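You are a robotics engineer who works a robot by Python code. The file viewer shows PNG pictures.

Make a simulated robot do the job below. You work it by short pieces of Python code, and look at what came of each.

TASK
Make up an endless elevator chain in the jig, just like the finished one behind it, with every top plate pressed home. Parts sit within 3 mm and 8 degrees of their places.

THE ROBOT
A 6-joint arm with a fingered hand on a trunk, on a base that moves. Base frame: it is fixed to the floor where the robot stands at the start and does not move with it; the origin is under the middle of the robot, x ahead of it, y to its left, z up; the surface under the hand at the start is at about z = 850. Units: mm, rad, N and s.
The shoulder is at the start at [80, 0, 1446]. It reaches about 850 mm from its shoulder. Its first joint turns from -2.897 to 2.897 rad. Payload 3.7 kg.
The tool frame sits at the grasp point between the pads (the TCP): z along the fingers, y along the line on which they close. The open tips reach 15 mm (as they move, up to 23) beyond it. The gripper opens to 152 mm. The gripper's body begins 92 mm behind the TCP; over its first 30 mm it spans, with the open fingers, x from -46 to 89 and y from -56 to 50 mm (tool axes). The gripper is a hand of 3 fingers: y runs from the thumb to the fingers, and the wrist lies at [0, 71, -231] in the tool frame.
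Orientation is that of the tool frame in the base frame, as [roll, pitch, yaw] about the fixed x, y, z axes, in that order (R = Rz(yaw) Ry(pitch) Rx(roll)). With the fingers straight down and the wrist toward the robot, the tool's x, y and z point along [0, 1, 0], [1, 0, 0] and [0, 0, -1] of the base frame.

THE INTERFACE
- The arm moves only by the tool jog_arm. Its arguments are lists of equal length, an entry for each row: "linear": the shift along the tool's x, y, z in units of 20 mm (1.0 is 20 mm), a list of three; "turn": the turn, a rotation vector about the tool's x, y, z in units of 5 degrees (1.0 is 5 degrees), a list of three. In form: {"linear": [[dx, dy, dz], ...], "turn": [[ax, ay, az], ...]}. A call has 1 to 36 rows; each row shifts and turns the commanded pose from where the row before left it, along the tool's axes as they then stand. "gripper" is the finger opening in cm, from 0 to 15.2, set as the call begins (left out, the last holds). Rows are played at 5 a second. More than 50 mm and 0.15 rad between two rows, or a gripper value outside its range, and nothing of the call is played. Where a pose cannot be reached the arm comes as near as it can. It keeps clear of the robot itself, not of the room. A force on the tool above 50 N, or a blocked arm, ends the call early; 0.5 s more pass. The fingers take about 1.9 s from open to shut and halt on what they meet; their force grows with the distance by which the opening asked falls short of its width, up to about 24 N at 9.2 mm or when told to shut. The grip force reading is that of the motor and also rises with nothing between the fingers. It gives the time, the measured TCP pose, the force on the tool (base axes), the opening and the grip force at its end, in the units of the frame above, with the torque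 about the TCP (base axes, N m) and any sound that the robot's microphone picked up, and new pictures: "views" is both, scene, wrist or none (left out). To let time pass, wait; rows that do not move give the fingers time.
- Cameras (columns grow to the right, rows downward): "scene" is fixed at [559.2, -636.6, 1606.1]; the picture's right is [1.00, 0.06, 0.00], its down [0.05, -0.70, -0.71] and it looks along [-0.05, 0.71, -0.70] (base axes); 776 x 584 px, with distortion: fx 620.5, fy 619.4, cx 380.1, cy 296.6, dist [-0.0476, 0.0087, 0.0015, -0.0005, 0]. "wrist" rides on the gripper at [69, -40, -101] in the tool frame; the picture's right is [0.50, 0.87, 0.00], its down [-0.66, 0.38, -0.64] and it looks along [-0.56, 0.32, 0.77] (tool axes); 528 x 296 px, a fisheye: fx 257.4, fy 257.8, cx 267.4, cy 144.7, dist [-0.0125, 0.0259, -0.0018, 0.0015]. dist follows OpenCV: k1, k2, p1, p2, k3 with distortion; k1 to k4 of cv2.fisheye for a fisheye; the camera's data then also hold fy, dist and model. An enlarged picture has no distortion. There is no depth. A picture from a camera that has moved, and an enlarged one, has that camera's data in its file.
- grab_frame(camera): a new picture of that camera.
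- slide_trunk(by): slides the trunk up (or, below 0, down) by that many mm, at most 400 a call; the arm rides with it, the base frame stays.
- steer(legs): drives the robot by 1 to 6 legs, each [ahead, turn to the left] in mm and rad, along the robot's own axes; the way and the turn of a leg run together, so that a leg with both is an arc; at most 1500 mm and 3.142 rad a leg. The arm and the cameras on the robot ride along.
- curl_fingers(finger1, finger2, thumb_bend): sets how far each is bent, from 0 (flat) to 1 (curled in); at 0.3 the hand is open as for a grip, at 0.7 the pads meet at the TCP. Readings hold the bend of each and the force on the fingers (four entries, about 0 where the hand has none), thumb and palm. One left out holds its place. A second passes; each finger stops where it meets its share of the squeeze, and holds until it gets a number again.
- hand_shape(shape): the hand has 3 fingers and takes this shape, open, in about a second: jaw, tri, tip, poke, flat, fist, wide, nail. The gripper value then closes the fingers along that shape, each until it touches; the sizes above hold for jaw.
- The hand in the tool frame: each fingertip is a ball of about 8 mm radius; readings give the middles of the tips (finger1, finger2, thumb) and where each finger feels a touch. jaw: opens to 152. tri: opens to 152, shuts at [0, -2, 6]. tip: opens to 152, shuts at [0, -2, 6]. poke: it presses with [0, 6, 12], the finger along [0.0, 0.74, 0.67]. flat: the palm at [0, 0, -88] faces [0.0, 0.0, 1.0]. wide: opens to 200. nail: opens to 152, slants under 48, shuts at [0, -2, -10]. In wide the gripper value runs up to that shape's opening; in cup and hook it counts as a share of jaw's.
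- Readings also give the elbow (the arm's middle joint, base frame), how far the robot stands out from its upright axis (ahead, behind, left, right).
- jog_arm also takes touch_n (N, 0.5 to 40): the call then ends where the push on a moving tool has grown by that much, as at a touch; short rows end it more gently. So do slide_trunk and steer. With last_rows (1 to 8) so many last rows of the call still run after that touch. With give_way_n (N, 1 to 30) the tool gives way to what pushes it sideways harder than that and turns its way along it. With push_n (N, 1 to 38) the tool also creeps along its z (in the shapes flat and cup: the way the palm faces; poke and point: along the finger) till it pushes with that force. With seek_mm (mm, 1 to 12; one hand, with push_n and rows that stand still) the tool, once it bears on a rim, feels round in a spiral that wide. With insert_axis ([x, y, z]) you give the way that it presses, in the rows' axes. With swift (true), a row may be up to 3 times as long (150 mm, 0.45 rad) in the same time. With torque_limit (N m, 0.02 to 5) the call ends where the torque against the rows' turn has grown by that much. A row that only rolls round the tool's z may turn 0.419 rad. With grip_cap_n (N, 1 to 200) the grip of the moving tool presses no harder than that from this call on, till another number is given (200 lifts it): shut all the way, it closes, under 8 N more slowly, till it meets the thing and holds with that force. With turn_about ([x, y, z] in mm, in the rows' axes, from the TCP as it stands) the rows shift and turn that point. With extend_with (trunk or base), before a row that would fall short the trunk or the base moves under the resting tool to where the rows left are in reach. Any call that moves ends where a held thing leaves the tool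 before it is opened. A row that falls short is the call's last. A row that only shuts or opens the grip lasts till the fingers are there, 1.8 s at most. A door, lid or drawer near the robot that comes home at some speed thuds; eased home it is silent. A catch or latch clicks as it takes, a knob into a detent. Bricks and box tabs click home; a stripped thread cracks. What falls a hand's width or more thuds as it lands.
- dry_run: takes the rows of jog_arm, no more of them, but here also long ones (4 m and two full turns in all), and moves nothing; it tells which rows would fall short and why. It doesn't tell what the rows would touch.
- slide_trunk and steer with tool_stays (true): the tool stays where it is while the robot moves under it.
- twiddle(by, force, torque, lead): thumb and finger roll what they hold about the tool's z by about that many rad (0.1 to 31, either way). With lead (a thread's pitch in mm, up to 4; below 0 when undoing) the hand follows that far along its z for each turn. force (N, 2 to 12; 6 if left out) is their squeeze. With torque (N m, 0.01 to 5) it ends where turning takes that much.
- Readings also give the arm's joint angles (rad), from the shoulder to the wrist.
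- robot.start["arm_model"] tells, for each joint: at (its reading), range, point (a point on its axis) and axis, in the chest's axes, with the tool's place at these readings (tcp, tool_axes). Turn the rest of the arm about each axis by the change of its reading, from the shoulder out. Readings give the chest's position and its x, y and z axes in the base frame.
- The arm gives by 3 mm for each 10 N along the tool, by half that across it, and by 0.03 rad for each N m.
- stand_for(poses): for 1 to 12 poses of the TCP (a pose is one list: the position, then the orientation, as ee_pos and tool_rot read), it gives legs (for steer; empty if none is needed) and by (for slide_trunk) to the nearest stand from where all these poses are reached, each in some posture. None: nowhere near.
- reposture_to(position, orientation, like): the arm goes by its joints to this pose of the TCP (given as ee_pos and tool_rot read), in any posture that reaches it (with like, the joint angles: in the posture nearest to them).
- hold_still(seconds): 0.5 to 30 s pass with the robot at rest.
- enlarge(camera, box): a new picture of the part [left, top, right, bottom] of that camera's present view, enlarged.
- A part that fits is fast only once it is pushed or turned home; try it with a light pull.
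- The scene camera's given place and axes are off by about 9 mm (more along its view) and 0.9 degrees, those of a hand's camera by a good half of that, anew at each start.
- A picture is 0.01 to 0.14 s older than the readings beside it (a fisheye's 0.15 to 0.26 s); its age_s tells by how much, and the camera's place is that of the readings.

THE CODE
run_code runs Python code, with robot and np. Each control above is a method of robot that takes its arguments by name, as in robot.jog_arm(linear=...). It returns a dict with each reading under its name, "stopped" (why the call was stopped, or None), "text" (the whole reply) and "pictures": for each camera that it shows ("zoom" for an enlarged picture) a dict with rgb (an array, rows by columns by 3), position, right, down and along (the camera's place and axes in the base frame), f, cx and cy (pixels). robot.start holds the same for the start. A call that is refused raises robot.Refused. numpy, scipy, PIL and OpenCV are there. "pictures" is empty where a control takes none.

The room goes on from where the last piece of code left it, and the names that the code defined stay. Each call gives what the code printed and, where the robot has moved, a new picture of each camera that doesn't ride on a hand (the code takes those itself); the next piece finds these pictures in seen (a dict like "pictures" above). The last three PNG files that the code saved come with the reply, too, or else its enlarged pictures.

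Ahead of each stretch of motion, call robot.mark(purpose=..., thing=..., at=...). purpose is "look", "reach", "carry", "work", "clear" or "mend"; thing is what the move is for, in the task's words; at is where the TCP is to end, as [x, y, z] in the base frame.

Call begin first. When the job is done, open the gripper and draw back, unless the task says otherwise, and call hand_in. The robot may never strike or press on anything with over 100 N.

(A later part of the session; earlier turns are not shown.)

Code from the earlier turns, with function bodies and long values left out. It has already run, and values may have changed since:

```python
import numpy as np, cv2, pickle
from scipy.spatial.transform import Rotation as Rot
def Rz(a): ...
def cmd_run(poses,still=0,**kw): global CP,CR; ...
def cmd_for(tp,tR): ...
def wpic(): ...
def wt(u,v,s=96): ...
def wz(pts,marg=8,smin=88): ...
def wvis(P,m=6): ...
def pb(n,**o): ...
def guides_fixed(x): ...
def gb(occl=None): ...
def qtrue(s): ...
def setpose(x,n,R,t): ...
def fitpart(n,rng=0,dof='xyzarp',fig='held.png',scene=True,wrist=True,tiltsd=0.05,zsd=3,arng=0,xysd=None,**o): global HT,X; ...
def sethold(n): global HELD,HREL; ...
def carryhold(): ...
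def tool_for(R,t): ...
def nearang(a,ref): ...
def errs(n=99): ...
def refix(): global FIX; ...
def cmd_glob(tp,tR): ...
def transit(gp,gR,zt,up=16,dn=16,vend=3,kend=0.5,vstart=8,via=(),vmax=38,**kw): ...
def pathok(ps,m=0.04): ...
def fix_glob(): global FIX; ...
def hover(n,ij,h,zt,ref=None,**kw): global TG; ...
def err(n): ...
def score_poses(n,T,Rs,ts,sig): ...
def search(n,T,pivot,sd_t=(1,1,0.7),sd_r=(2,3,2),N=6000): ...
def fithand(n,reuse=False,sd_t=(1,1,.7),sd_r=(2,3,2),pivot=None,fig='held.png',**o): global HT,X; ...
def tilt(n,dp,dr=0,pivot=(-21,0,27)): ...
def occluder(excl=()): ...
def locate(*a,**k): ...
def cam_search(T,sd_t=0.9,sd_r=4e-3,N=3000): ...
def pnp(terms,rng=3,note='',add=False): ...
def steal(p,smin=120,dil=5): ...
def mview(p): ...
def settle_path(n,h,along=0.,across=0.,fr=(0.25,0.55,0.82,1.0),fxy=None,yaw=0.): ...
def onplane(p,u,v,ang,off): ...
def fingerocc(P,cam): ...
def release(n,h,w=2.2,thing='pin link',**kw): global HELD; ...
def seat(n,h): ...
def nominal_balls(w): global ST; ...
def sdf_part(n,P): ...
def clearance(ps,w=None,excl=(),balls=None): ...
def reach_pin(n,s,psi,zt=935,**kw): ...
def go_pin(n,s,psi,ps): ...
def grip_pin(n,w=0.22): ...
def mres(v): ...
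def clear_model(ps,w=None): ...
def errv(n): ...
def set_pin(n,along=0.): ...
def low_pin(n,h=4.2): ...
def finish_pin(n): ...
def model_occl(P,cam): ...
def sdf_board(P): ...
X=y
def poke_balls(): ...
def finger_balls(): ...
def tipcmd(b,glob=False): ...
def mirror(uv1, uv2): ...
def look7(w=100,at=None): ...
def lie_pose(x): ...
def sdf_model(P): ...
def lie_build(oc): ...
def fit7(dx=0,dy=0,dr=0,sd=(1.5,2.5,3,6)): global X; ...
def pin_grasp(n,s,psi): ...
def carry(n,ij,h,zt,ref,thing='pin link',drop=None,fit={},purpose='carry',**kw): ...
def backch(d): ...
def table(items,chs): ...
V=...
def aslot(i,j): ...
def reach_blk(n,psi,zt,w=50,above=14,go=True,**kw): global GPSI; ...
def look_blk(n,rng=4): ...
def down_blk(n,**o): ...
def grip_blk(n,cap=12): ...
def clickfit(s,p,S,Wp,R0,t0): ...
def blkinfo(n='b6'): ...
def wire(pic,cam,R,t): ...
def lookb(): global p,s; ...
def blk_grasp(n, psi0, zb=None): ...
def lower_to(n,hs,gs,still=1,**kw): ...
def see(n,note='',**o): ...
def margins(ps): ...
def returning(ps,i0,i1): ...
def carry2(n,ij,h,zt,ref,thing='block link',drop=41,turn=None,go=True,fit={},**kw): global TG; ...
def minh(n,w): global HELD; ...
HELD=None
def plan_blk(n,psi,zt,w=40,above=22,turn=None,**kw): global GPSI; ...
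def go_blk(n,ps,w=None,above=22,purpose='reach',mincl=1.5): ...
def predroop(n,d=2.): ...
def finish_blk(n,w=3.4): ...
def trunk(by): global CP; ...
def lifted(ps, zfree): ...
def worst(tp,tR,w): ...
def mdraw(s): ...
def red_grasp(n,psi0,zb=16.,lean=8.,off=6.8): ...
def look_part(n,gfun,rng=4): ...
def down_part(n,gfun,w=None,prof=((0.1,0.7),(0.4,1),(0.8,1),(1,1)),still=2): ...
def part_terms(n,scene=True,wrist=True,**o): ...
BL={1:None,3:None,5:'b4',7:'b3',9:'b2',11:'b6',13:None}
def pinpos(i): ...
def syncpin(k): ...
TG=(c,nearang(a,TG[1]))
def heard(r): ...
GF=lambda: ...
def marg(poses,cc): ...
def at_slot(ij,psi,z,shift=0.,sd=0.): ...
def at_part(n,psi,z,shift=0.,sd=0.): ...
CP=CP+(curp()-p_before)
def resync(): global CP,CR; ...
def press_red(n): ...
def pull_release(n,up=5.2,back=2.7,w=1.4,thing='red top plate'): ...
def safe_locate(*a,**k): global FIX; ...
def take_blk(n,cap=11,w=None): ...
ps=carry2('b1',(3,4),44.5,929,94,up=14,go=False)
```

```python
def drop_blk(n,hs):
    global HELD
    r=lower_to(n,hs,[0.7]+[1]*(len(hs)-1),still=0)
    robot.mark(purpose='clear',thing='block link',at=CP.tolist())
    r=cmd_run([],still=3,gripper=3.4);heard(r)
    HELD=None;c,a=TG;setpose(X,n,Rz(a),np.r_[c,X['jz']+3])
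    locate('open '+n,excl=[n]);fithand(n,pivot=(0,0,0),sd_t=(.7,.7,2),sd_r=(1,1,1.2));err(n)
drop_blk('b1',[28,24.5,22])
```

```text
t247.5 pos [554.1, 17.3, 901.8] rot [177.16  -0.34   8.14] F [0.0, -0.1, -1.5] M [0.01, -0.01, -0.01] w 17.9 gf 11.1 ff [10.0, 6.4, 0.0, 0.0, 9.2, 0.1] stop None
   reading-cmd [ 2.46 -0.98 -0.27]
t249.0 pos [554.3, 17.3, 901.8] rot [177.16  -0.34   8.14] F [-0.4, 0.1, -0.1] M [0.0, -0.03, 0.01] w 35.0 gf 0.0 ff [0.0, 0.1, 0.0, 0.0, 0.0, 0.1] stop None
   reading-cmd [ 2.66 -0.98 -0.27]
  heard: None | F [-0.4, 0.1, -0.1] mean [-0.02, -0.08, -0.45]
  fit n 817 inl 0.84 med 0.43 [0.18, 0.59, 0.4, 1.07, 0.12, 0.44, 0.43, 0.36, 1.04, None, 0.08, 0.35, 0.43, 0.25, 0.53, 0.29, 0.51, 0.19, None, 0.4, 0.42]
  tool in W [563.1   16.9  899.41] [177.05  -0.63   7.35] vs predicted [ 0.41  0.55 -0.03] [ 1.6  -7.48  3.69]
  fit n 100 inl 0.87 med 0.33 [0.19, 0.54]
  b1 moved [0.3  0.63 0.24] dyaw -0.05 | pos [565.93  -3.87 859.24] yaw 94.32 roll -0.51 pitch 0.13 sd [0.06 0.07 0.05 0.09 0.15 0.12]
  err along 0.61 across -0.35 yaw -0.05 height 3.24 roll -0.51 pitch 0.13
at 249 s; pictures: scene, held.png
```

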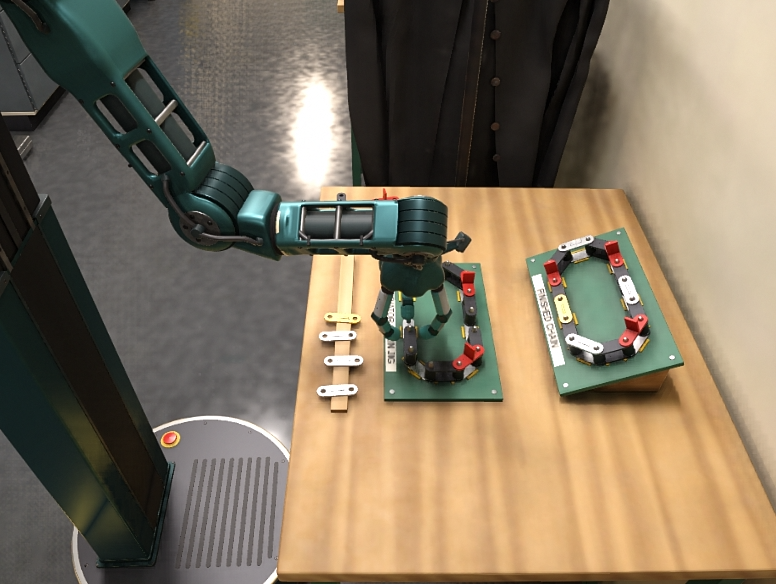

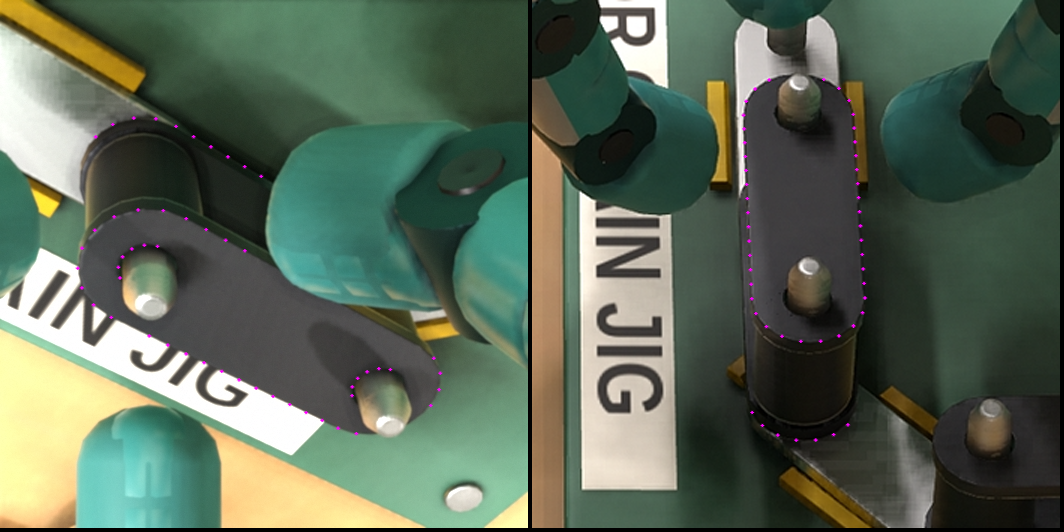

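```python
seat('b1',2.95);BL[3]='b1'
ps=plan_blk('b5',6,921,w=35,up=14)
ps=lifted(ps,915)
go_blk('b5',ps,None,mincl=0)
```

```text
end finger thumb goal [399.72 377.16 891.6 ]
 path: rows 16 margins [2.12 1.33 0.88 2.18 0.13 0.7 ] elbow x 170 maxdq 0.10
[[551.6  18.5 908.3   7.9]
 [546.3  30.8 918.1   7.9]
 [535.1  57.3 921.    7.9]
 [520.7  91.3 921.    7.9]
 [506.2 125.5 921.    7.8]
 [491.7 159.8 921.    7.8]
 [477.3 194.  921.    7.8]
 [462.8 228.2 921.    7.7]
 [448.3 262.5 921.    7.7]
 [433.8 296.7 921.    7.7]
 [419.3 331.  921.    7.6]
 [407.1 359.6 920.3   7.6]
 [399.8 377.  915.6   7.6]
 [399.7 377.2 903.2   7.6]
 [399.7 377.2 895.6   7.6]
 [399.7 377.2 891.6   7.6]]
 clearance: [('p3', (1.4, 1, 'hand')), ('b5', (6.6, 16, 'hand')), ('b1', (7.1, 1, 'hand')), ('p5', (11.6, 5, 'hand'))]
 model clearance 145 at row 0
 clearance: [('p3', (2.2, 1, 'hand')), ('b5', (6.3, 16, 'hand')), ('b1', (7.3, 1, 'hand')), ('p5', (11.8, 5, 'hand'))]
 model clearance 145 at row 0
t252.9 pos [401.0, 376.3, 890.2] rot [179.97  -0.11   7.79] F [-0.8, -0.4, 0.0] M [0.0, 0.03, 0.0] w 34.9 gf 0.0 ff [0.0, 0.1, 0.0, 0.0, 0.0, 0.1] stop None
   reading-cmd [ 1.28 -0.86 -1.4 ]
  fit n 359 inl 0.96 med 0.24 [0.2, 0.23, 0.14, 0.29, 0.27]
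  tool in W [413.58 382.25 888.01] [179.92  -0.47   6.88] vs predicted [-0.6   0.32 -0.93] [-0.43 -8.27  2.7 ]
  fit n 150 inl 0.99 med 0.16 [0.23, 0.11]
  b5 moved [ 0.04  0.01 -0.04] dyaw 0.05 | pos [416.69 361.01 847.7 ] yaw 96.78 roll -0.19 pitch -0.04 sd [0.03 0.02 0.02 0.03 0.07 0.04]
  to go [  0.62  -0.32 -21.07] [ 0.02  0.47 -0.1 ]
at 253 s; pictures: scene, held.png
```

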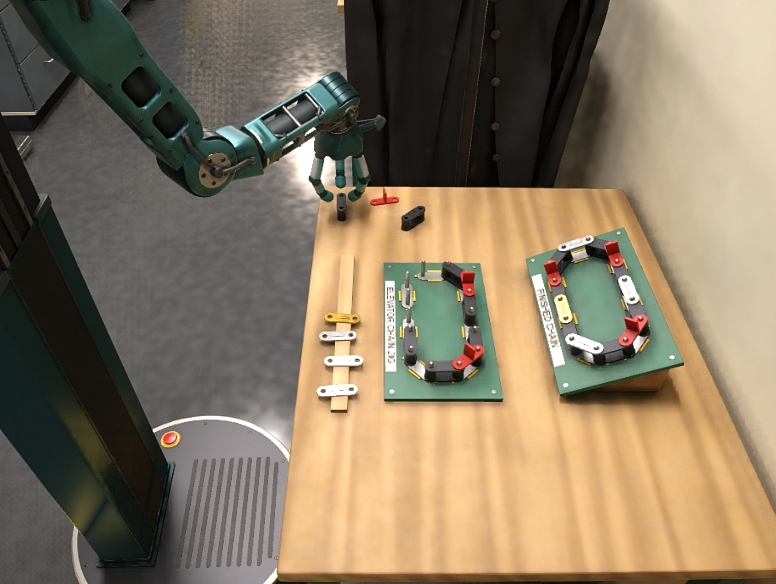

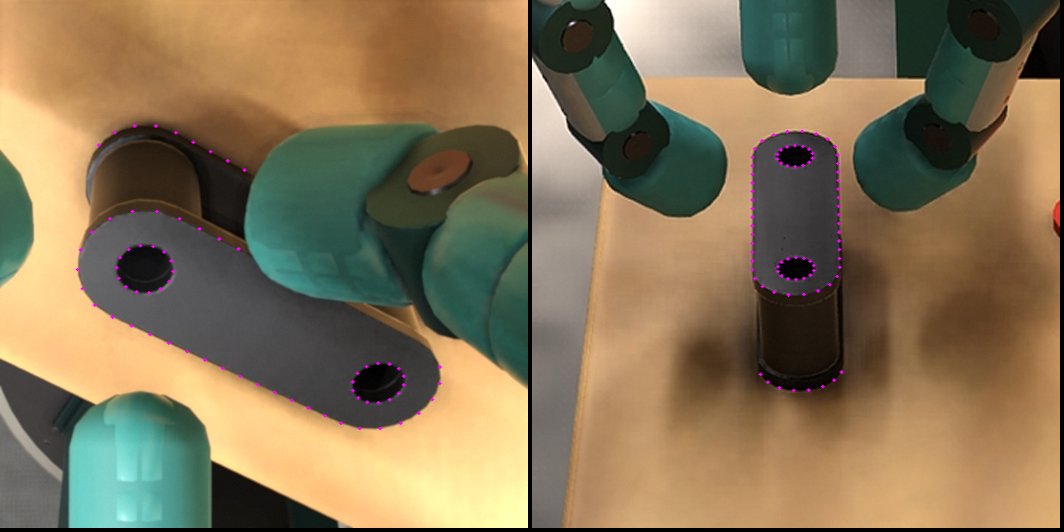

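```python
ZB=14.5
take_blk('b5',cap=12)
for n in('p3','p5','p1'): fitpart(n,dof='xya',wrist=False,fig='p.png')
for n in('b1',): fitpart(n,dof='xya',wrist=False,fig='p.png')
print([np.round(pinpos(i)-V[i],2) for i in(0,1,2,3,4,13)],np.linalg.norm(pinpos(1)-pinpos(2)))
```

```text
clearance: [('b5', (2.1, 3, 'hand')), ('r3', (30.1, 4, 'hand')), ('b7', (79.1, 4, 'hand'))]
t254.1 pos [401.8, 375.1, 869.7] rot [179.97   0.46   7.79] F [-0.1, 0.5, 0.4] M [0.0, 0.04, -0.03] w 34.9 gf 0.0 ff [0.1, 0.0, 0.0, 0.1, 0.1, 0.0] stop None
   reading-cmd [ 1.47 -1.76 -2.23]
  fit n 425 inl 0.93 med 0.31 [0.25, 0.24, 0.23, 0.45, 0.35, 0.38]
  tool in W [415.28 380.75 868.33] [179.92   0.18   6.82] vs predicted [ 1.08 -1.19  0.18] [-1.76  2.94  0.65]
t255.3 pos [401.7, 375.0, 869.3] rot [179.97   0.46   7.79] F [-0.8, 0.4, -0.2] M [0.01, -0.02, 0.0] w 19.1 gf 12.1 ff [8.2, 8.7, 0.0, 0.0, 8.6, 0.0] stop None
   reading-cmd [ 1.37 -1.86 -2.63]
  tips [[11.9, 6.9, 4.8], [-13.4, 7.8, 4.4], [0.6, -14.9, 4.9]] [[6.7, 4.4, 4.5], [-7.6, 4.4, 5.4], [-1.2, -9.9, 5.0]]
  fit n 520 inl 0.94 med 0.29 [0.23, 0.24, 0.24, 0.39, 0.33, 0.31]
  tool in W [415.02 380.98 867.02] [179.98   0.23   6.88] vs predicted [-0.26  0.23 -1.3 ] [0.91 0.93 1.11]
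  fit n 149 inl 0.96 med 0.36 [0.39, 0.24, 0.4]
  b5 moved [-0.03 -0.2   0.98] dyaw 0.93 | pos [416.66 360.81 848.68] yaw 97.71 roll -0.04 pitch -1.46 sd [0.08 0.05 0.03 0.08 0.17 0.08]
  in tool: centre [-0.72 20.22 18.35] axis -90.8 up [-0.    0.03 -1.  ]
  fit n 68 inl 0.99 med 0.22 [0.22]
  p3 moved [-0.03  0.43  0.  ] dyaw 0.08 | pos [562.75  37.43 856.  ] yaw 93.57 roll 0.00 pitch 0.00 sd [0.03 0.04 0.09]
  fit n 109 inl 0.98 med 0.24 [0.24]
  p5 moved [ 0.   -0.04  0.  ] dyaw 0.00 | pos [557.05 120.82 856.  ] yaw -86.37 roll 0.00 pitch 0.00 sd [0.01 0.05 0.04]
  fit n 85 inl 0.89 med 0.31 [0.31]
  p1 moved [-0. -0.  0.] dyaw 0.02 | pos [602.98 173.78 856.  ] yaw 4.33 roll 0.00 pitch 0.00 sd [0.03 0.06 0.2 ]
  fit n 42 inl 0.81 med 0.30 [0.3]
  b1 moved [-0.16  0.32  0.  ] dyaw 0.14 | pos [565.77  -3.54 858.95] yaw 94.46 roll 0.00 pitch 0.00 sd [0.03 0.07 0.11]
[array([0.42, 0.38]), array([0.22, 0.37]), array([0.46, 0.28]), array([0.31, 0.92]), array([0.71, 0.95]), array([-0.57, -0.51])] 41.8481548208606
at 255 s; pictures: scene, held.png, p.png
```

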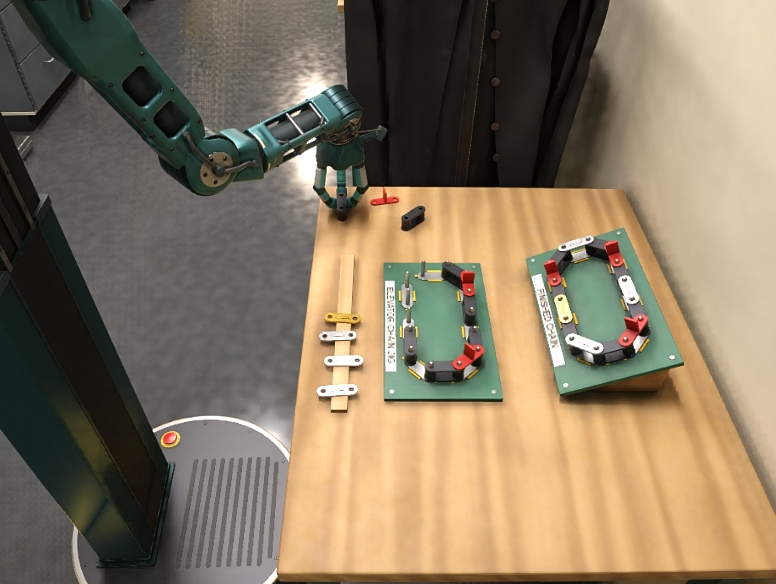

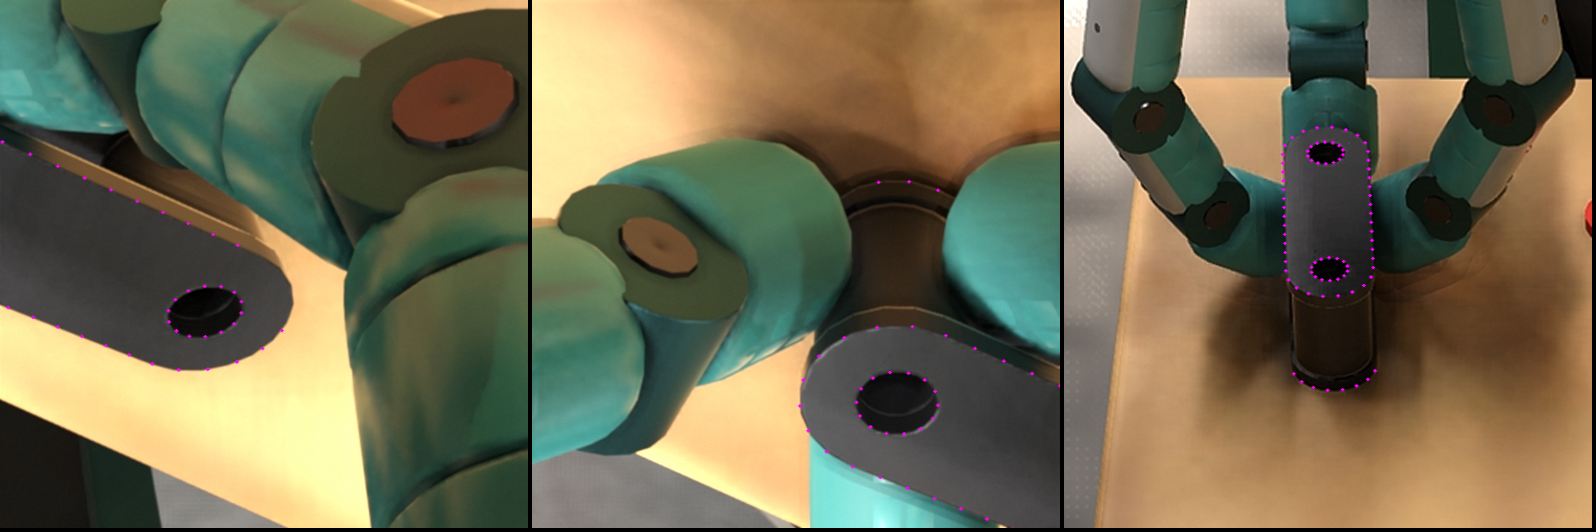

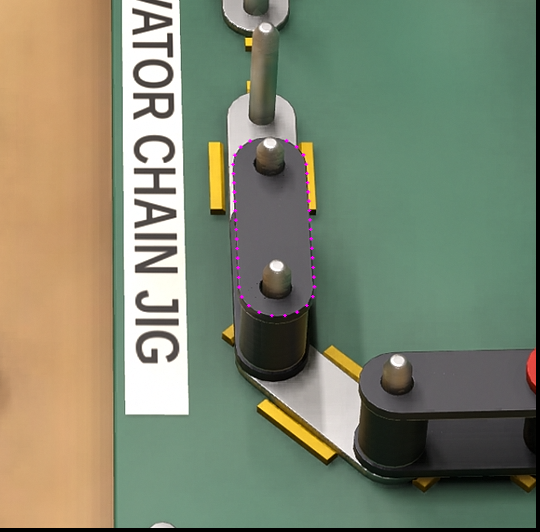

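```python
predroop('b5',1.0)
carry2('b5',(1,2),46,931,94,up=14,drop=20)
```

```text
in tool: centre [-0.72 19.98 18.71] axis -90.8 up [-0.    0.04 -1.  ]
 goal [547.77 100.16 921.93] [177.56   0.26   4.25]
 path: rows 15 margins [2.12 1.38 0.91 2.19 0.24 0.69] elbow x 180 maxdq 0.10
 clearance: [('p5', (10.8, 14, 'load')), ('p3', (10.8, 14, 'load')), ('b1', (27.9, 14, 'load')), ('r3', (37.6, 1, 'hand'))]
 model clearance 142 at row 14
t259.6 pos [549.3, 100.1, 919.6] rot [177.62   0.34   4.53] F [-0.3, 1.0, -1.0] M [0.02, -0.03, 0.0] w 18.8 gf 12.2 ff [8.2, 9.2, 0.0, 0.0, 9.2, 0.1] stop None
   reading-cmd [ 1.53 -0.06 -2.33]
  tips [[11.9, 6.9, 4.8], [-12.7, 6.6, 4.9], [0.6, -14.9, 4.9]]
  fit n 1079 inl 0.84 med 0.33 [0.11, 0.68, 0.58, 0.9, 0.23, 0.19, 0.21, 0.51, 0.2, 0.54, 0.34, 1.0, None, 0.73, 0.11, 0.82, 0.48, None, 0.54, 0.13, 0.38, 0.56, 0.35, 0.49, 0.14, 1.07, 0.73, 0.46, 0.38, 0.09]
  tool in W [559.47 100.34 917.57] [177.46   0.1    3.79] vs predicted [-0.01  0.44 -2.26] [-0.99 -2.21  7.02]
  fit n 149 inl 0.92 med 0.31 [0.27, 0.34, 0.32]
  b5 moved [ 0.15  0.56 -0.56] dyaw 0.03 | pos [560.25  80.11 899.2 ] yaw 94.65 roll 0.71 pitch -1.28 sd [0.07 0.04 0.03 0.06 0.14 0.07]
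  in tool: centre [-0.53 19.41 19.25] axis -90.9 up [ 0.01  0.07 -1.  ]
  err along 0.95 across -0.41 yaw 0.43 height 43.20 roll 0.71 pitch -1.28
at 260 s; pictures: scene, held.png
```

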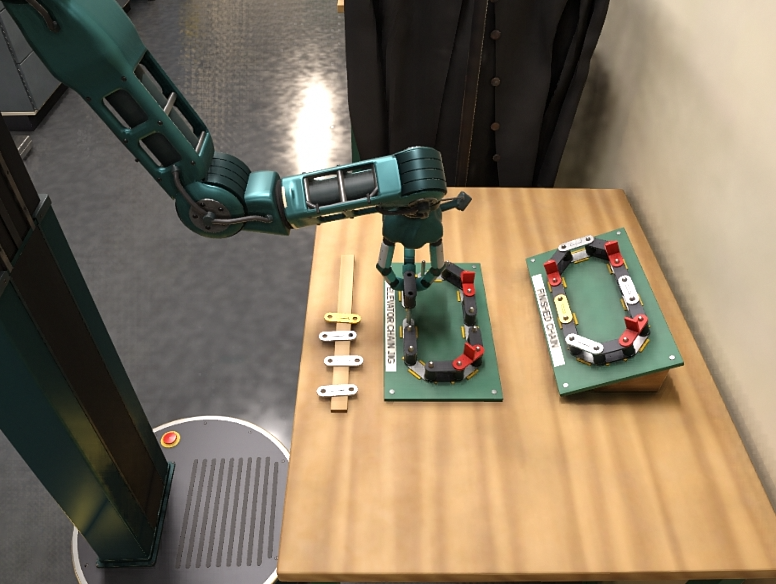

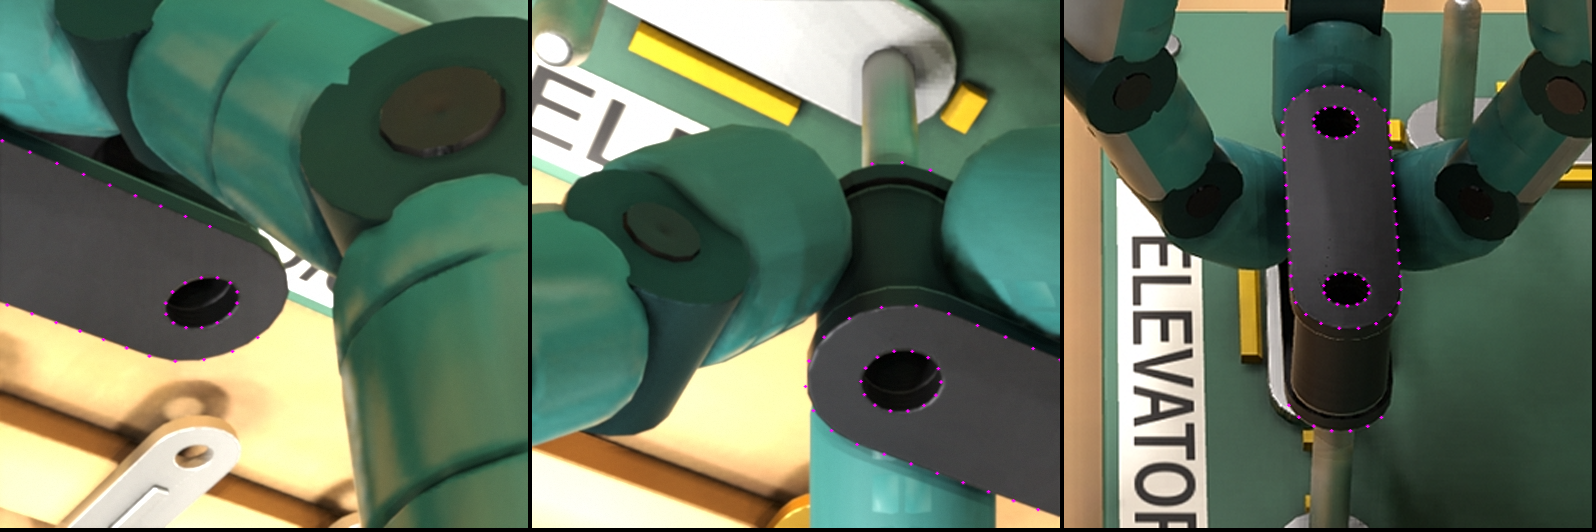

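```python
r=lower_to('b5',[42,40.5,39,36.5,33.5,30],[0.6,1,1,1,1,1],touch_n=5);see('b5');minh('b5',34)
e=errv('b5')
if not r['stopped'] and e[2]<31.5 and abs(X['b5p'])<0.03 and abs(e[0])<1 and abs(e[1])<1: drop_blk('b5',[28,26.5])
```

```text
t261.5 pos [549.4, 99.0, 907.5] rot [176.47  -0.92   3.9 ] F [0.5, -0.1, -0.9] M [0.03, -0.01, 0.05] w 18.4 gf 11.6 ff [8.3, 9.4, 0.1, 0.0, 9.8, 0.1] stop None
   reading-cmd [ 2.06 -0.58 -0.92]
  fit n 1008 inl 0.83 med 0.32 [0.12, 0.84, 0.56, 0.74, 0.12, 0.17, 0.15, 0.44, 0.24, 0.91, 0.16, 0.98, 0.64, 0.25, 0.22, 0.22, 0.22, 0.5, 0.76, 0.1, 0.85, 0.41, 0.41, 0.17, 0.39, 0.35, 1.31, 1.27, 0.86]
  tool in W [559.62  99.18 904.4 ] [176.24  -0.98   3.12] vs predicted [ 0.58 -0.58  0.48] [ 1.28 -6.26 -4.11]
  fit n 150 inl 0.92 med 0.30 [0.22, 0.32, 0.33]
  b5 moved [-0.02 -0.04  0.17] dyaw -0.18 | pos [560.5   78.52 886.63] yaw 93.81 roll -0.52 pitch 0.27 sd [0.07 0.04 0.03 0.06 0.14 0.06]
  in tool: centre [-0.55 19.46 19.08] axis -90.7 up [ 0.01  0.06 -1.  ]
  err along -0.65 across -0.54 yaw -0.41 height 30.63 roll -0.52 pitch 0.27
3.8 [('p5', -9.6)]
8 [('p5', -9.0)]
12 [('p5', -7.7)]
16 [('p5', -5.1)]
20 [('p5', -1.7)]
24 [('p5', 0.3)]
t262.4 pos [548.3, 99.7, 902.8] rot [176.41  -0.4    4.3 ] F [-0.2, 0.8, -1.4] M [0.01, -0.01, 0.0] w 18.4 gf 12.2 ff [8.3, 9.4, 0.0, 0.1, 9.6, 0.0] stop None
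   reading-cmd [ 1.54 -0.39 -1.62]
t263.9 pos [548.4, 99.8, 903.3] rot [176.41  -0.4    4.3 ] F [0.0, -0.7, 0.3] M [0.01, -0.02, -0.01] w 34.4 gf 0.1 ff [0.0, 0.0, 0.0, 0.0, 0.0, 0.0] stop None
   reading-cmd [ 1.64 -0.29 -1.12]
  heard: None | F [0.0, -0.7, 0.3] mean [0.11, 0.03, -0.36]
  fit n 1009 inl 0.78 med 0.34 [0.1, 0.83, 0.59, 0.87, 0.19, 0.2, 0.17, 0.47, 0.31, 1.36, 0.19, 0.9, 0.6, 0.25, 0.19, 0.21, 0.45, 0.66, 1.35, 0.09, 0.76, 0.57, 0.36, 0.17, 0.39, 0.19, 0.68, 1.73]
  tool in W [558.51  99.22 900.4 ] [176.3  -0.5   3.6] vs predicted [-0.54 -0.48  0.04] [-3.63 -0.97  1.2 ]
  fit n 84 inl 0.90 med 0.31 [0.23, 0.44]
  b5 moved [ 0.07 -0.27  0.02] dyaw 0.59 | pos [559.98  78.85 859.02] yaw 94.82 roll -0.62 pitch 0.12 sd [0.06 0.07 0.05 0.1  0.14 0.12]
  err along -0.28 across -0.05 yaw 0.59 height 3.02 roll -0.62 pitch 0.12
at 264 s; pictures: scene, held.png
```

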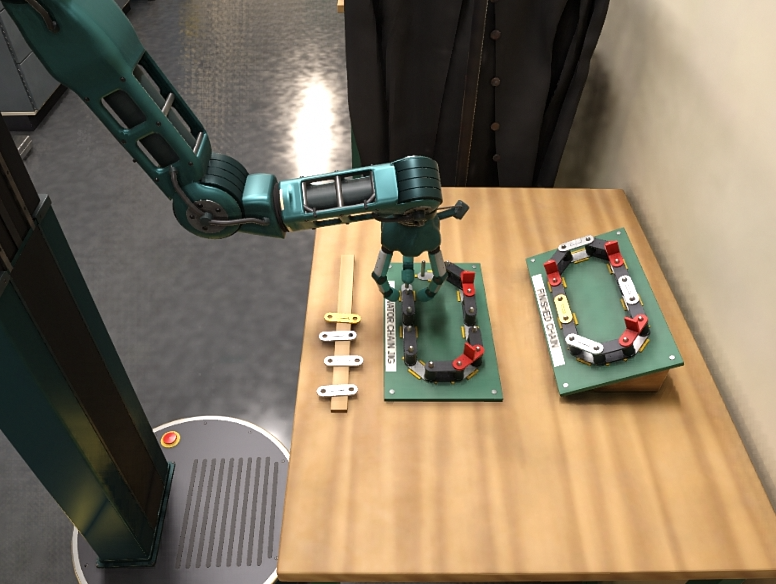

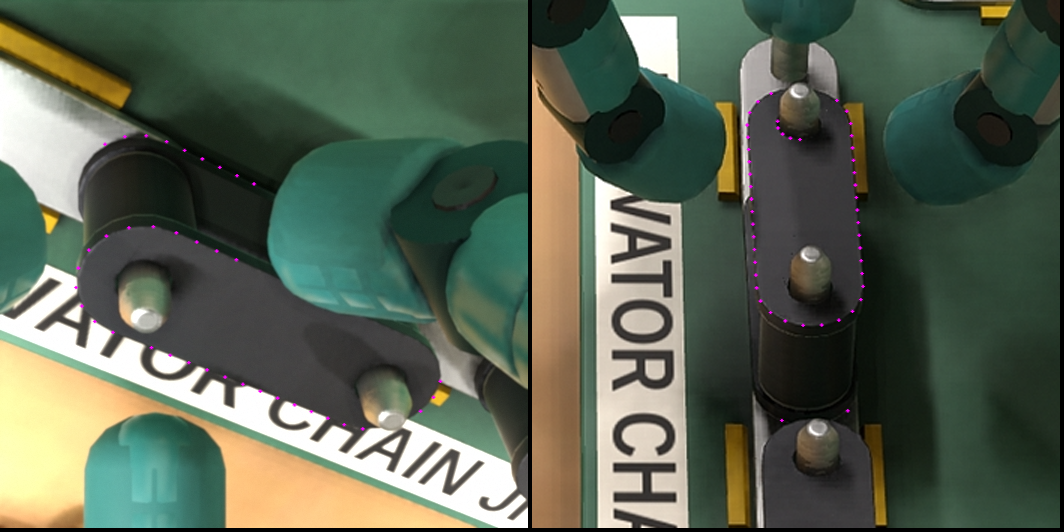

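```python
seat('b5',2.95);BL[1]='b5'
ps=plan_blk('b7',19,921,w=35,up=14)
ps=lifted(ps,915)
go_blk('b7',ps,None,mincl=0)
```

```text
end finger finger2 goal [532.14 316.25 892.67]
 path: rows 11 margins [2.44 1.46 0.91 2.17 0.28 1.2 ] elbow x 216 maxdq 0.10
[[546.7 101.1 910.8   4.3]
 [545.6 116.9 918.9   5. ]
 [543.6 147.  921.    7. ]
 [541.  184.8 921.   10.2]
 [538.5 222.8 921.   13.7]
 [535.9 260.8 921.   17.1]
 [533.7 293.8 920.5  19.4]
 [532.3 314.6 917.1  20.4]
 [532.1 316.2 904.7  20.5]
 [532.1 316.2 896.8  20.5]
 [532.1 316.2 892.7  20.5]]
 clearance: [('p5', (2.7, 2, 'hand')), ('b7', (7.3, 11, 'hand')), ('b5', (9.9, 1, 'hand')), ('p1', (10.2, 4, 'hand'))]
 model clearance 138 at row 0
 clearance: [('p5', (3.5, 1, 'hand')), ('b7', (7.3, 11, 'hand')), ('b5', (9.8, 1, 'hand')), ('p1', (10.5, 4, 'hand'))]
 model clearance 137 at row 0
t266.8 pos [535.4, 315.7, 891.7] rot [179.97  -0.11  20.17] F [0.2, -0.9, -0.2] M [-0.02, -0.05, -0.03] w 34.4 gf 0.1 ff [0.0, 0.0, 0.0, 0.0, 0.0, 0.0] stop None
   reading-cmd [ 3.26 -0.55 -0.97]
  fit n 619 inl 0.91 med 0.33 [0.17, 0.48, None, 0.89, 0.46, 0.58, 0.25, 0.25, 0.21, 0.41, 0.44]
  tool in W [547.47 319.75 888.91] [-180.     -0.2    19.41] vs predicted [ 0.46  1.36 -1.24] [ 1.25 -3.33 -4.11]
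  fit n 144 inl 0.97 med 0.17 [0.25, 0.2, 0.08]
  b7 moved [ 0.02 -0.07  0.07] dyaw 0.05 | pos [560.6  334.03 847.82] yaw 49.69 roll -0.03 pitch 0.02 sd [0.04 0.03 0.02 0.02 0.09 0.04]
  to go [ -0.43  -1.44 -20.76] [-0.07  0.19  0.29]
at 267 s; pictures: scene, held.png
```

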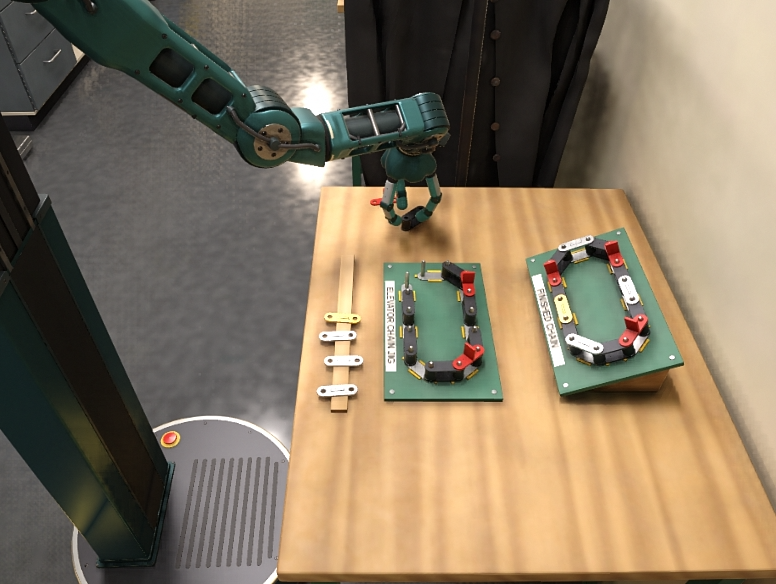

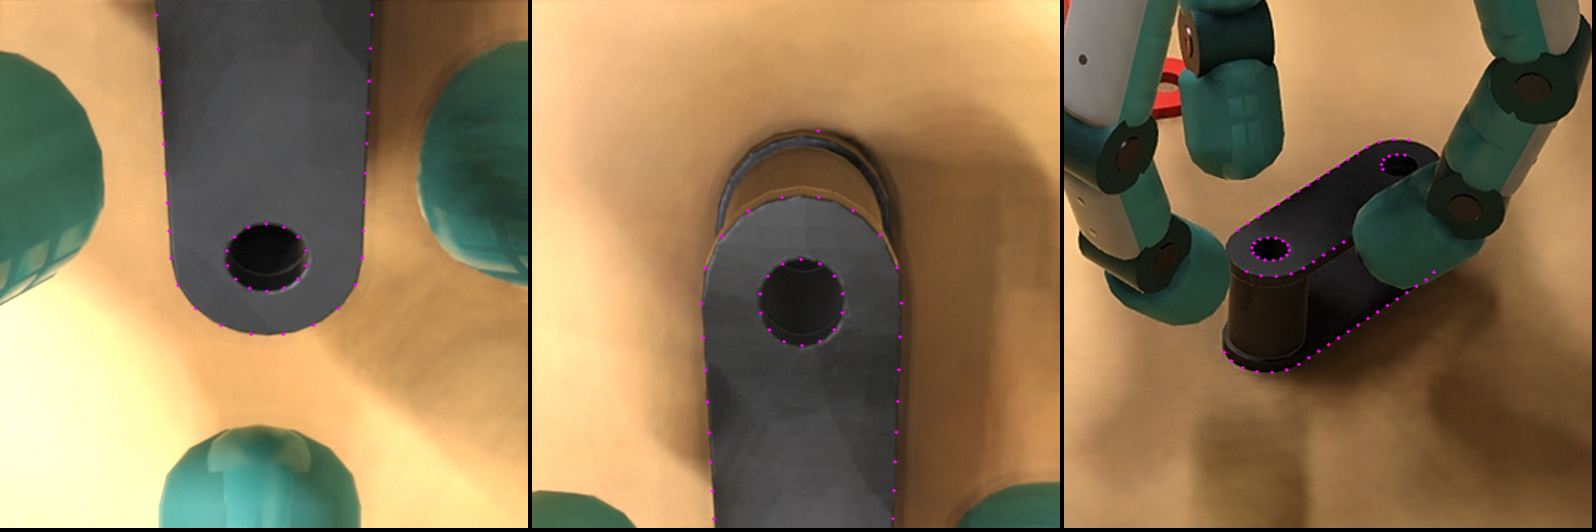

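```python
take_blk('b7',cap=12)
for n in('b5','p5','p1'): fitpart(n,dof='xya',wrist=False,fig=n+'.png')
print([np.round(pinpos(i)-V[i],2) for i in(12,13,0,1,2,3)],np.linalg.norm(pinpos(13)-pinpos(0)))
```

```text
clearance: [('b7', (2.2, 2, 'hand')), ('r3', (38.6, 4, 'hand'))]
t267.9 pos [533.6, 314.5, 871.3] rot [-179.91    0.     20.74] F [0.3, 0.1, 0.5] M [0.01, 0.01, 0.0] w 34.4 gf 0.1 ff [0.0, 0.1, 0.0, 0.1, 0.0, 0.1] stop None
   reading-cmd [ 1.88 -0.32 -0.81]
  fit n 831 inl 0.87 med 0.32 [0.13, 0.29, 0.49, None, 0.37, 0.68, 0.34, None, 0.55, 0.21, None, 0.44, 0.32, 0.28, 0.24, 0.38, 0.32, 0.37]
  tool in W [547.91 317.12 871.11] [-179.96   -0.23   19.88] vs predicted [ 0.88 -1.18  2.96] [ 2.01 -3.62  3.35]
t269.4 pos [534.8, 313.4, 869.6] rot [-179.91    0.     20.74] F [-0.3, -0.3, -0.4] M [0.0, -0.01, -0.07] w 18.7 gf 12.2 ff [8.7, 8.5, 0.0, 0.1, 8.3, 0.0] stop None
   reading-cmd [ 3.08 -1.42 -2.51]
  tips [[12.6, 7.1, 5.8], [-13.2, 6.6, 4.5], [-0.3, -15.3, 4.9]] [[7.2, 4.9, 5.6], [-7.7, 4.6, 5.2], [-0.4, -10.2, 4.4]]
  fit n 754 inl 0.85 med 0.34 [0.18, 0.66, 0.55, None, 0.37, 0.69, 0.69, None, 0.72, 0.18, None, 0.49, 0.33, 0.17, 0.35, 0.4]
  tool in W [547.45 316.8  867.89] [-179.96   -0.14   19.87] vs predicted [-0.45 -0.32 -3.21] [-0.59  1.62 -0.23]
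  fit n 138 inl 0.91 med 0.33 [0.29, 0.6, 0.27]
  b7 moved [-0.62 -1.4   0.83] dyaw 0.37 | pos [559.98 332.62 848.65] yaw 50.07 roll 0.18 pitch 1.66 sd [0.09 0.07 0.04 0.06 0.24 0.08]
  in tool: centre [ 17.11 -10.61  19.29] axis -30.2 up [ 0.03 -0.01 -1.  ]
  fit n 45 inl 0.93 med 0.33 [0.33]
  b5 moved [-0.19  0.15  0.  ] dyaw 0.28 | pos [559.79  79.   858.95] yaw 95.10 roll 0.00 pitch 0.00 sd [0.04 0.08 0.13]
  fit n 66 inl 0.94 med 0.21 [0.21]
  p5 moved [-0.46 -0.72  0.  ] dyaw -0.32 | pos [556.6 120.1 856. ] yaw -86.69 roll 0.00 pitch 0.00 sd [0.02 0.05 0.07]
  fit n 85 inl 0.89 med 0.28 [0.28]
  p1 moved [0.01 0.02 0.  ] dyaw -0.03 | pos [602.98 173.8  856.  ] yaw 4.30 roll 0.00 pitch 0.00 sd [0.02 0.05 0.19]
[array([-0.22, -0.31]), array([-0.57, -0.47]), array([ 0.08, -0.33]), array([-0.22,  0.16]), array([0.65, 0.23]), array([0.31, 0.92])] 41.20118954504706
at 269 s; pictures: scene, b5.png, p5.png, p1.png
```

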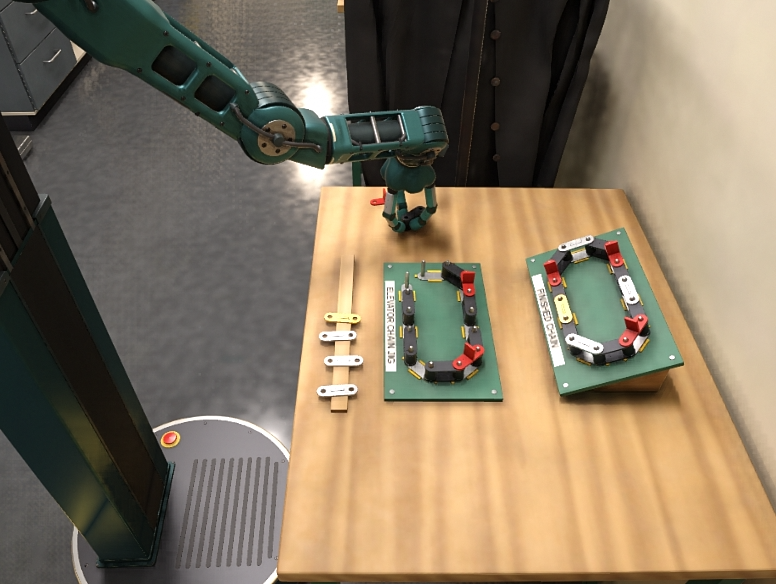

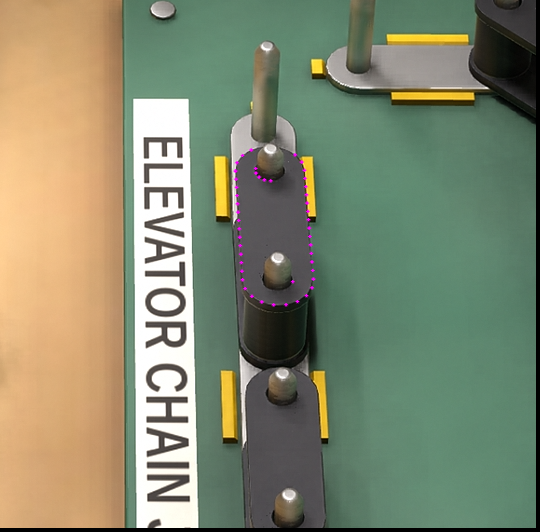

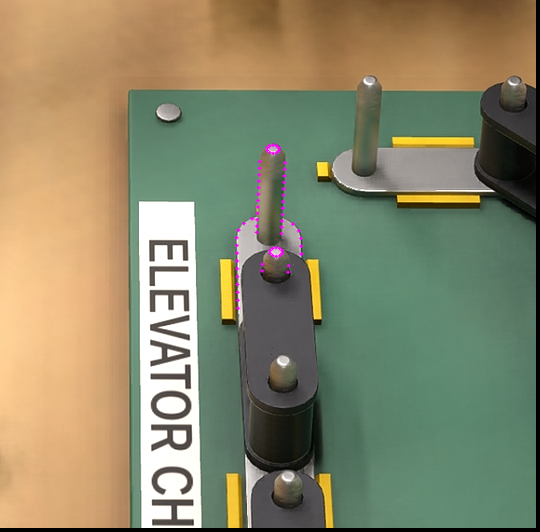

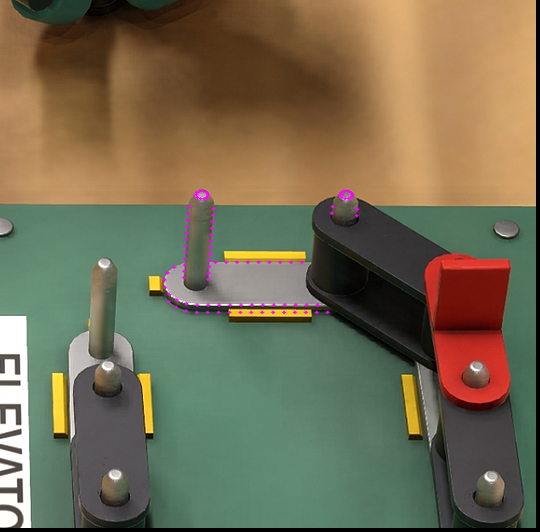

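```python
predroop('b7',1.5)
carry2('b7',(13,0),46,930,49,up=14,drop=43)
```

```text
in tool: centre [ 16.8  -10.43  19.82] axis -30.2 up [ 0.05 -0.03 -1.  ]
 goal [543.32 140.2  922.77] [-178.49   -2.93   20.08]
 path: rows 11 margins [2.44 1.49 0.82 2.11 0.18 1.24] elbow x 226 maxdq 0.14
 clearance: [('p1', (10.8, 10, 'load')), ('p5', (10.8, 10, 'load')), ('b5', (27.8, 10, 'load')), ('b6', (28.5, 10, 'load'))]
 model clearance 165 at row 10
t272.8 pos [545.6, 138.7, 920.4] rot [-178.65   -3.04   20.23] F [0.7, -0.4, -0.8] M [-0.04, 0.01, 0.01] w 18.8 gf 12.5 ff [9.1, 9.1, 0.0, 0.1, 9.1, 0.1] stop None
   reading-cmd [ 2.28 -1.5  -2.37]
  tips [[12.6, 7.1, 5.8], [-13.2, 6.6, 4.5], [-0.3, -15.3, 4.9]]
  fit n 868 inl 0.80 med 0.43 [0.17, 0.77, 0.85, 0.32, 0.45, 0.23, 0.11, 0.3, 0.37, 1.16, 0.89, 0.39, None, 0.32, 0.34, 1.03, 0.32, 0.53, 0.96, 0.35, 0.48, 0.31, 0.72, 0.69, 1.5, None, 0.34, 1.08, 0.4, None]
  tool in W [556.32 139.97 918.74] [-178.66   -3.11   19.42] vs predicted [ 0.73 -0.44 -1.92] [-1.24 -3.32  3.41]
  fit n 141 inl 0.90 med 0.20 [0.24, 0.49, 0.13]
  b7 moved [0.43 0.16 0.4 ] dyaw -0.36 | pos [569.95 156.33 900.5 ] yaw 49.28 roll -0.38 pitch -0.38 sd [0.04 0.04 0.02 0.03 0.12 0.04]
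  in tool: centre [ 17.28 -10.45  19.45] axis -29.8 up [ 0.05 -0.03 -1.  ]
  err along 0.56 across -1.05 yaw -0.16 height 44.50 roll -0.38 pitch -0.38
at 273 s; pictures: scene, held.png
```

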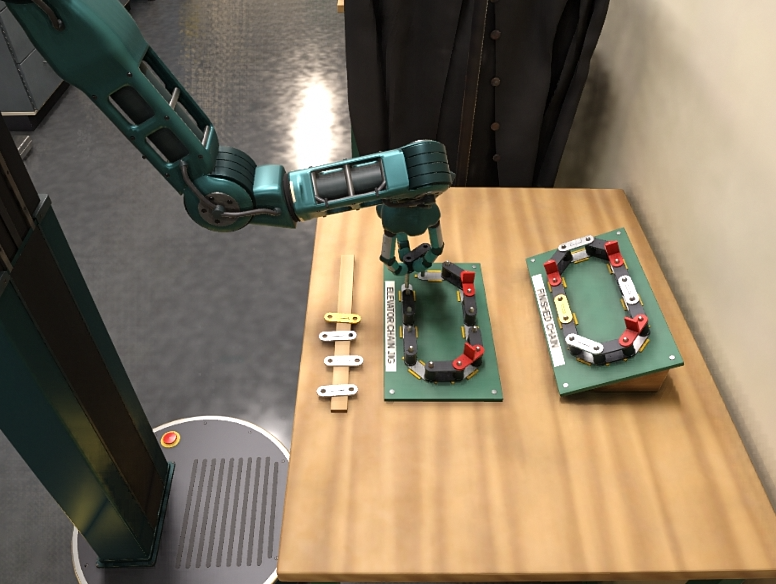

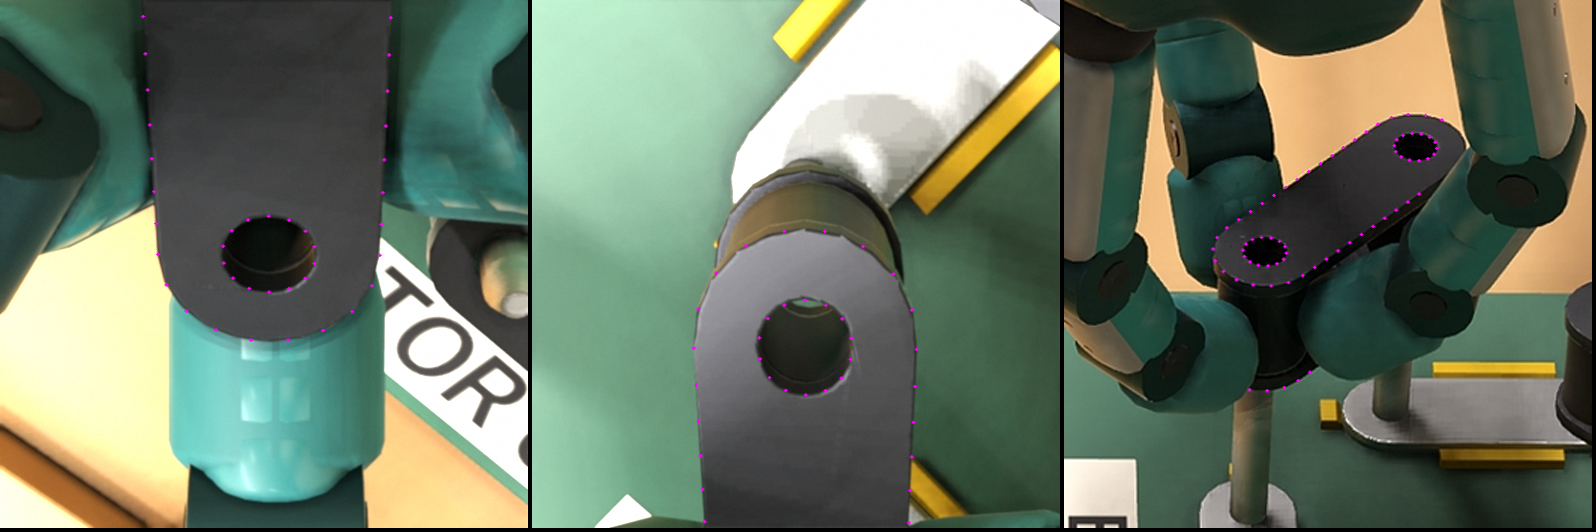

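```python
r=lower_to('b7',[43,41,39,36.5,33.5,30],[0.6,1,1,1,1,1],touch_n=5);see('b7');minh('b7',34)
e=errv('b7');ok=not r['stopped'] and e[2]<31.5 and abs(X['b7p'])<0.03 and abs(e[0])<1 and abs(e[1])<1
if ok: print(finish_blk('b7',w=3.5))
```

```text
t274.7 pos [543.5, 140.1, 906.6] rot [-178.53   -2.41   20.23] F [-0.8, -0.1, -1.7] M [-0.01, 0.0, 0.01] w 18.8 gf 11.7 ff [8.8, 9.3, 0.0, 0.0, 9.8, 0.0] stop None
   reading-cmd [ 1.13 -0.31 -1.96]
  fit n 1074 inl 0.79 med 0.43 [0.09, 0.71, 0.99, 0.39, 0.46, 0.19, 0.16, 0.56, 0.43, 0.35, 1.12, 0.41, 0.6, None, 0.69, 0.33, None, 0.7, 0.72, None, 0.59, 0.58, None, 0.56, 0.59, 0.17, 0.8, None, 0.07, 0.69, None, 0.75, 0.16, 0.17, 0.25]
  tool in W [555.25 140.23 904.79] [-178.59   -2.6    19.41] vs predicted [-0.12  0.03  0.42] [-1.11 -0.42 -2.98]
  fit n 138 inl 0.96 med 0.22 [0.34, 0.54, 0.13]
  b7 moved [-0.18 -0.19  0.06] dyaw 0.48 | pos [568.54 156.37 886.46] yaw 49.76 roll 0.25 pitch -0.07 sd [0.05 0.04 0.02 0.03 0.13 0.06]
  in tool: centre [ 17.04 -10.34  19.38] axis -30.3 up [ 0.05 -0.02 -1.  ]
  err along -0.33 across 0.05 yaw 0.31 height 30.46 roll 0.25 pitch -0.07
3.8 [('p5', 5.1), ('b5', 8.3)]
8 [('p5', 8.8), ('b5', 8.3)]
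12 [('p5', 11.3), ('b5', 8.3)]
16 [('p5', 11.3), ('b5', 8.5)]
20 [('p5', 11.4), ('b5', 8.8)]
24 [('p5', 11.8), ('b5', 9.9)]
t276.8 pos [544.4, 139.3, 880.9] rot [-178.65   -2.58   19.94] F [0.3, 0.1, -1.3] M [-0.03, 0.01, 0.0] w 19.3 gf 12.0 ff [9.1, 9.4, 0.1, 0.1, 10.0, 0.1] stop None
   reading-cmd [ 1.94 -1.48 -1.39]
  fit n 1052 inl 0.71 med 0.53 [0.2, 0.76, 0.72, 0.41, 0.61, 0.22, 0.18, 0.69, 0.49, 0.28, 1.0, 0.48, 0.53, None, 0.79, 0.57, 0.71, 0.73, 0.83, None, 0.61, 0.35, 0.42, 0.68, 0.71, 0.71, 0.58, 0.49, 0.39, 0.6, 0.23, 0.64]
  tool in W [555.28 140.28 878.17] [-178.68   -2.68   19.06] vs predicted [-0.08 -0.31 -0.08] [ 2.82  0.78 -0.82]
  fit n 86 inl 0.81 med 0.46 [0.52, 0.72, 0.31]
  b7 moved [0.58 0.09 0.86] dyaw -0.12 | pos [569.28 156.41 860.71] yaw 49.28 roll -0.43 pitch -0.91 sd [0.17 0.17 0.08 0.11 0.39 0.26]
  in tool: centre [ 17.66 -10.25  18.55] axis -30.2 up [ 0.03 -0.02 -1.  ]
  err along 0.19 across -0.50 yaw -0.17 height 4.71 roll -0.43 pitch -0.91
t277.9 pos [544.4, 139.3, 881.2] rot [-178.65   -2.58   19.94] F [0.1, -0.5, -0.7] M [-0.01, 0.0, 0.01] w 35.0 gf 0.0 ff [0.1, 0.0, 0.1, 0.0, 0.1, 0.0] stop None
   reading-cmd [ 1.94 -1.48 -1.09]
  fit n 1093 inl 0.71 med 0.52 [0.16, 0.74, 0.58, 0.41, 0.59, 0.24, 0.16, 0.68, 0.47, 0.51, 1.08, 0.32, 0.62, None, 0.8, 0.52, 0.33, 0.67, 0.79, None, 0.41, 0.44, 0.32, 0.56, 0.73, 0.63, 0.54, 0.29, 0.92, 1.01, 0.41, 0.95]
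  tool in W [555.14 140.34 878.8 ] [-178.64   -2.73   19.06] vs predicted [-0.14  0.07  0.63] [ 0.91 -0.63  0.12]
  fit n 85 inl 0.89 med 0.35 [0.44, 0.37, 0.26]
  b7 moved [0.32 0.03 0.43] dyaw -0.22 | pos [569.1  156.62 859.43] yaw 49.23 roll -0.80 pitch -0.79 sd [0.12 0.1  0.06 0.08 0.27 0.16]
  err along 0.23 across -0.22 yaw -0.22 height 3.43 roll -0.80 pitch -0.79
True
at 278 s; pictures: scene, held.png
```

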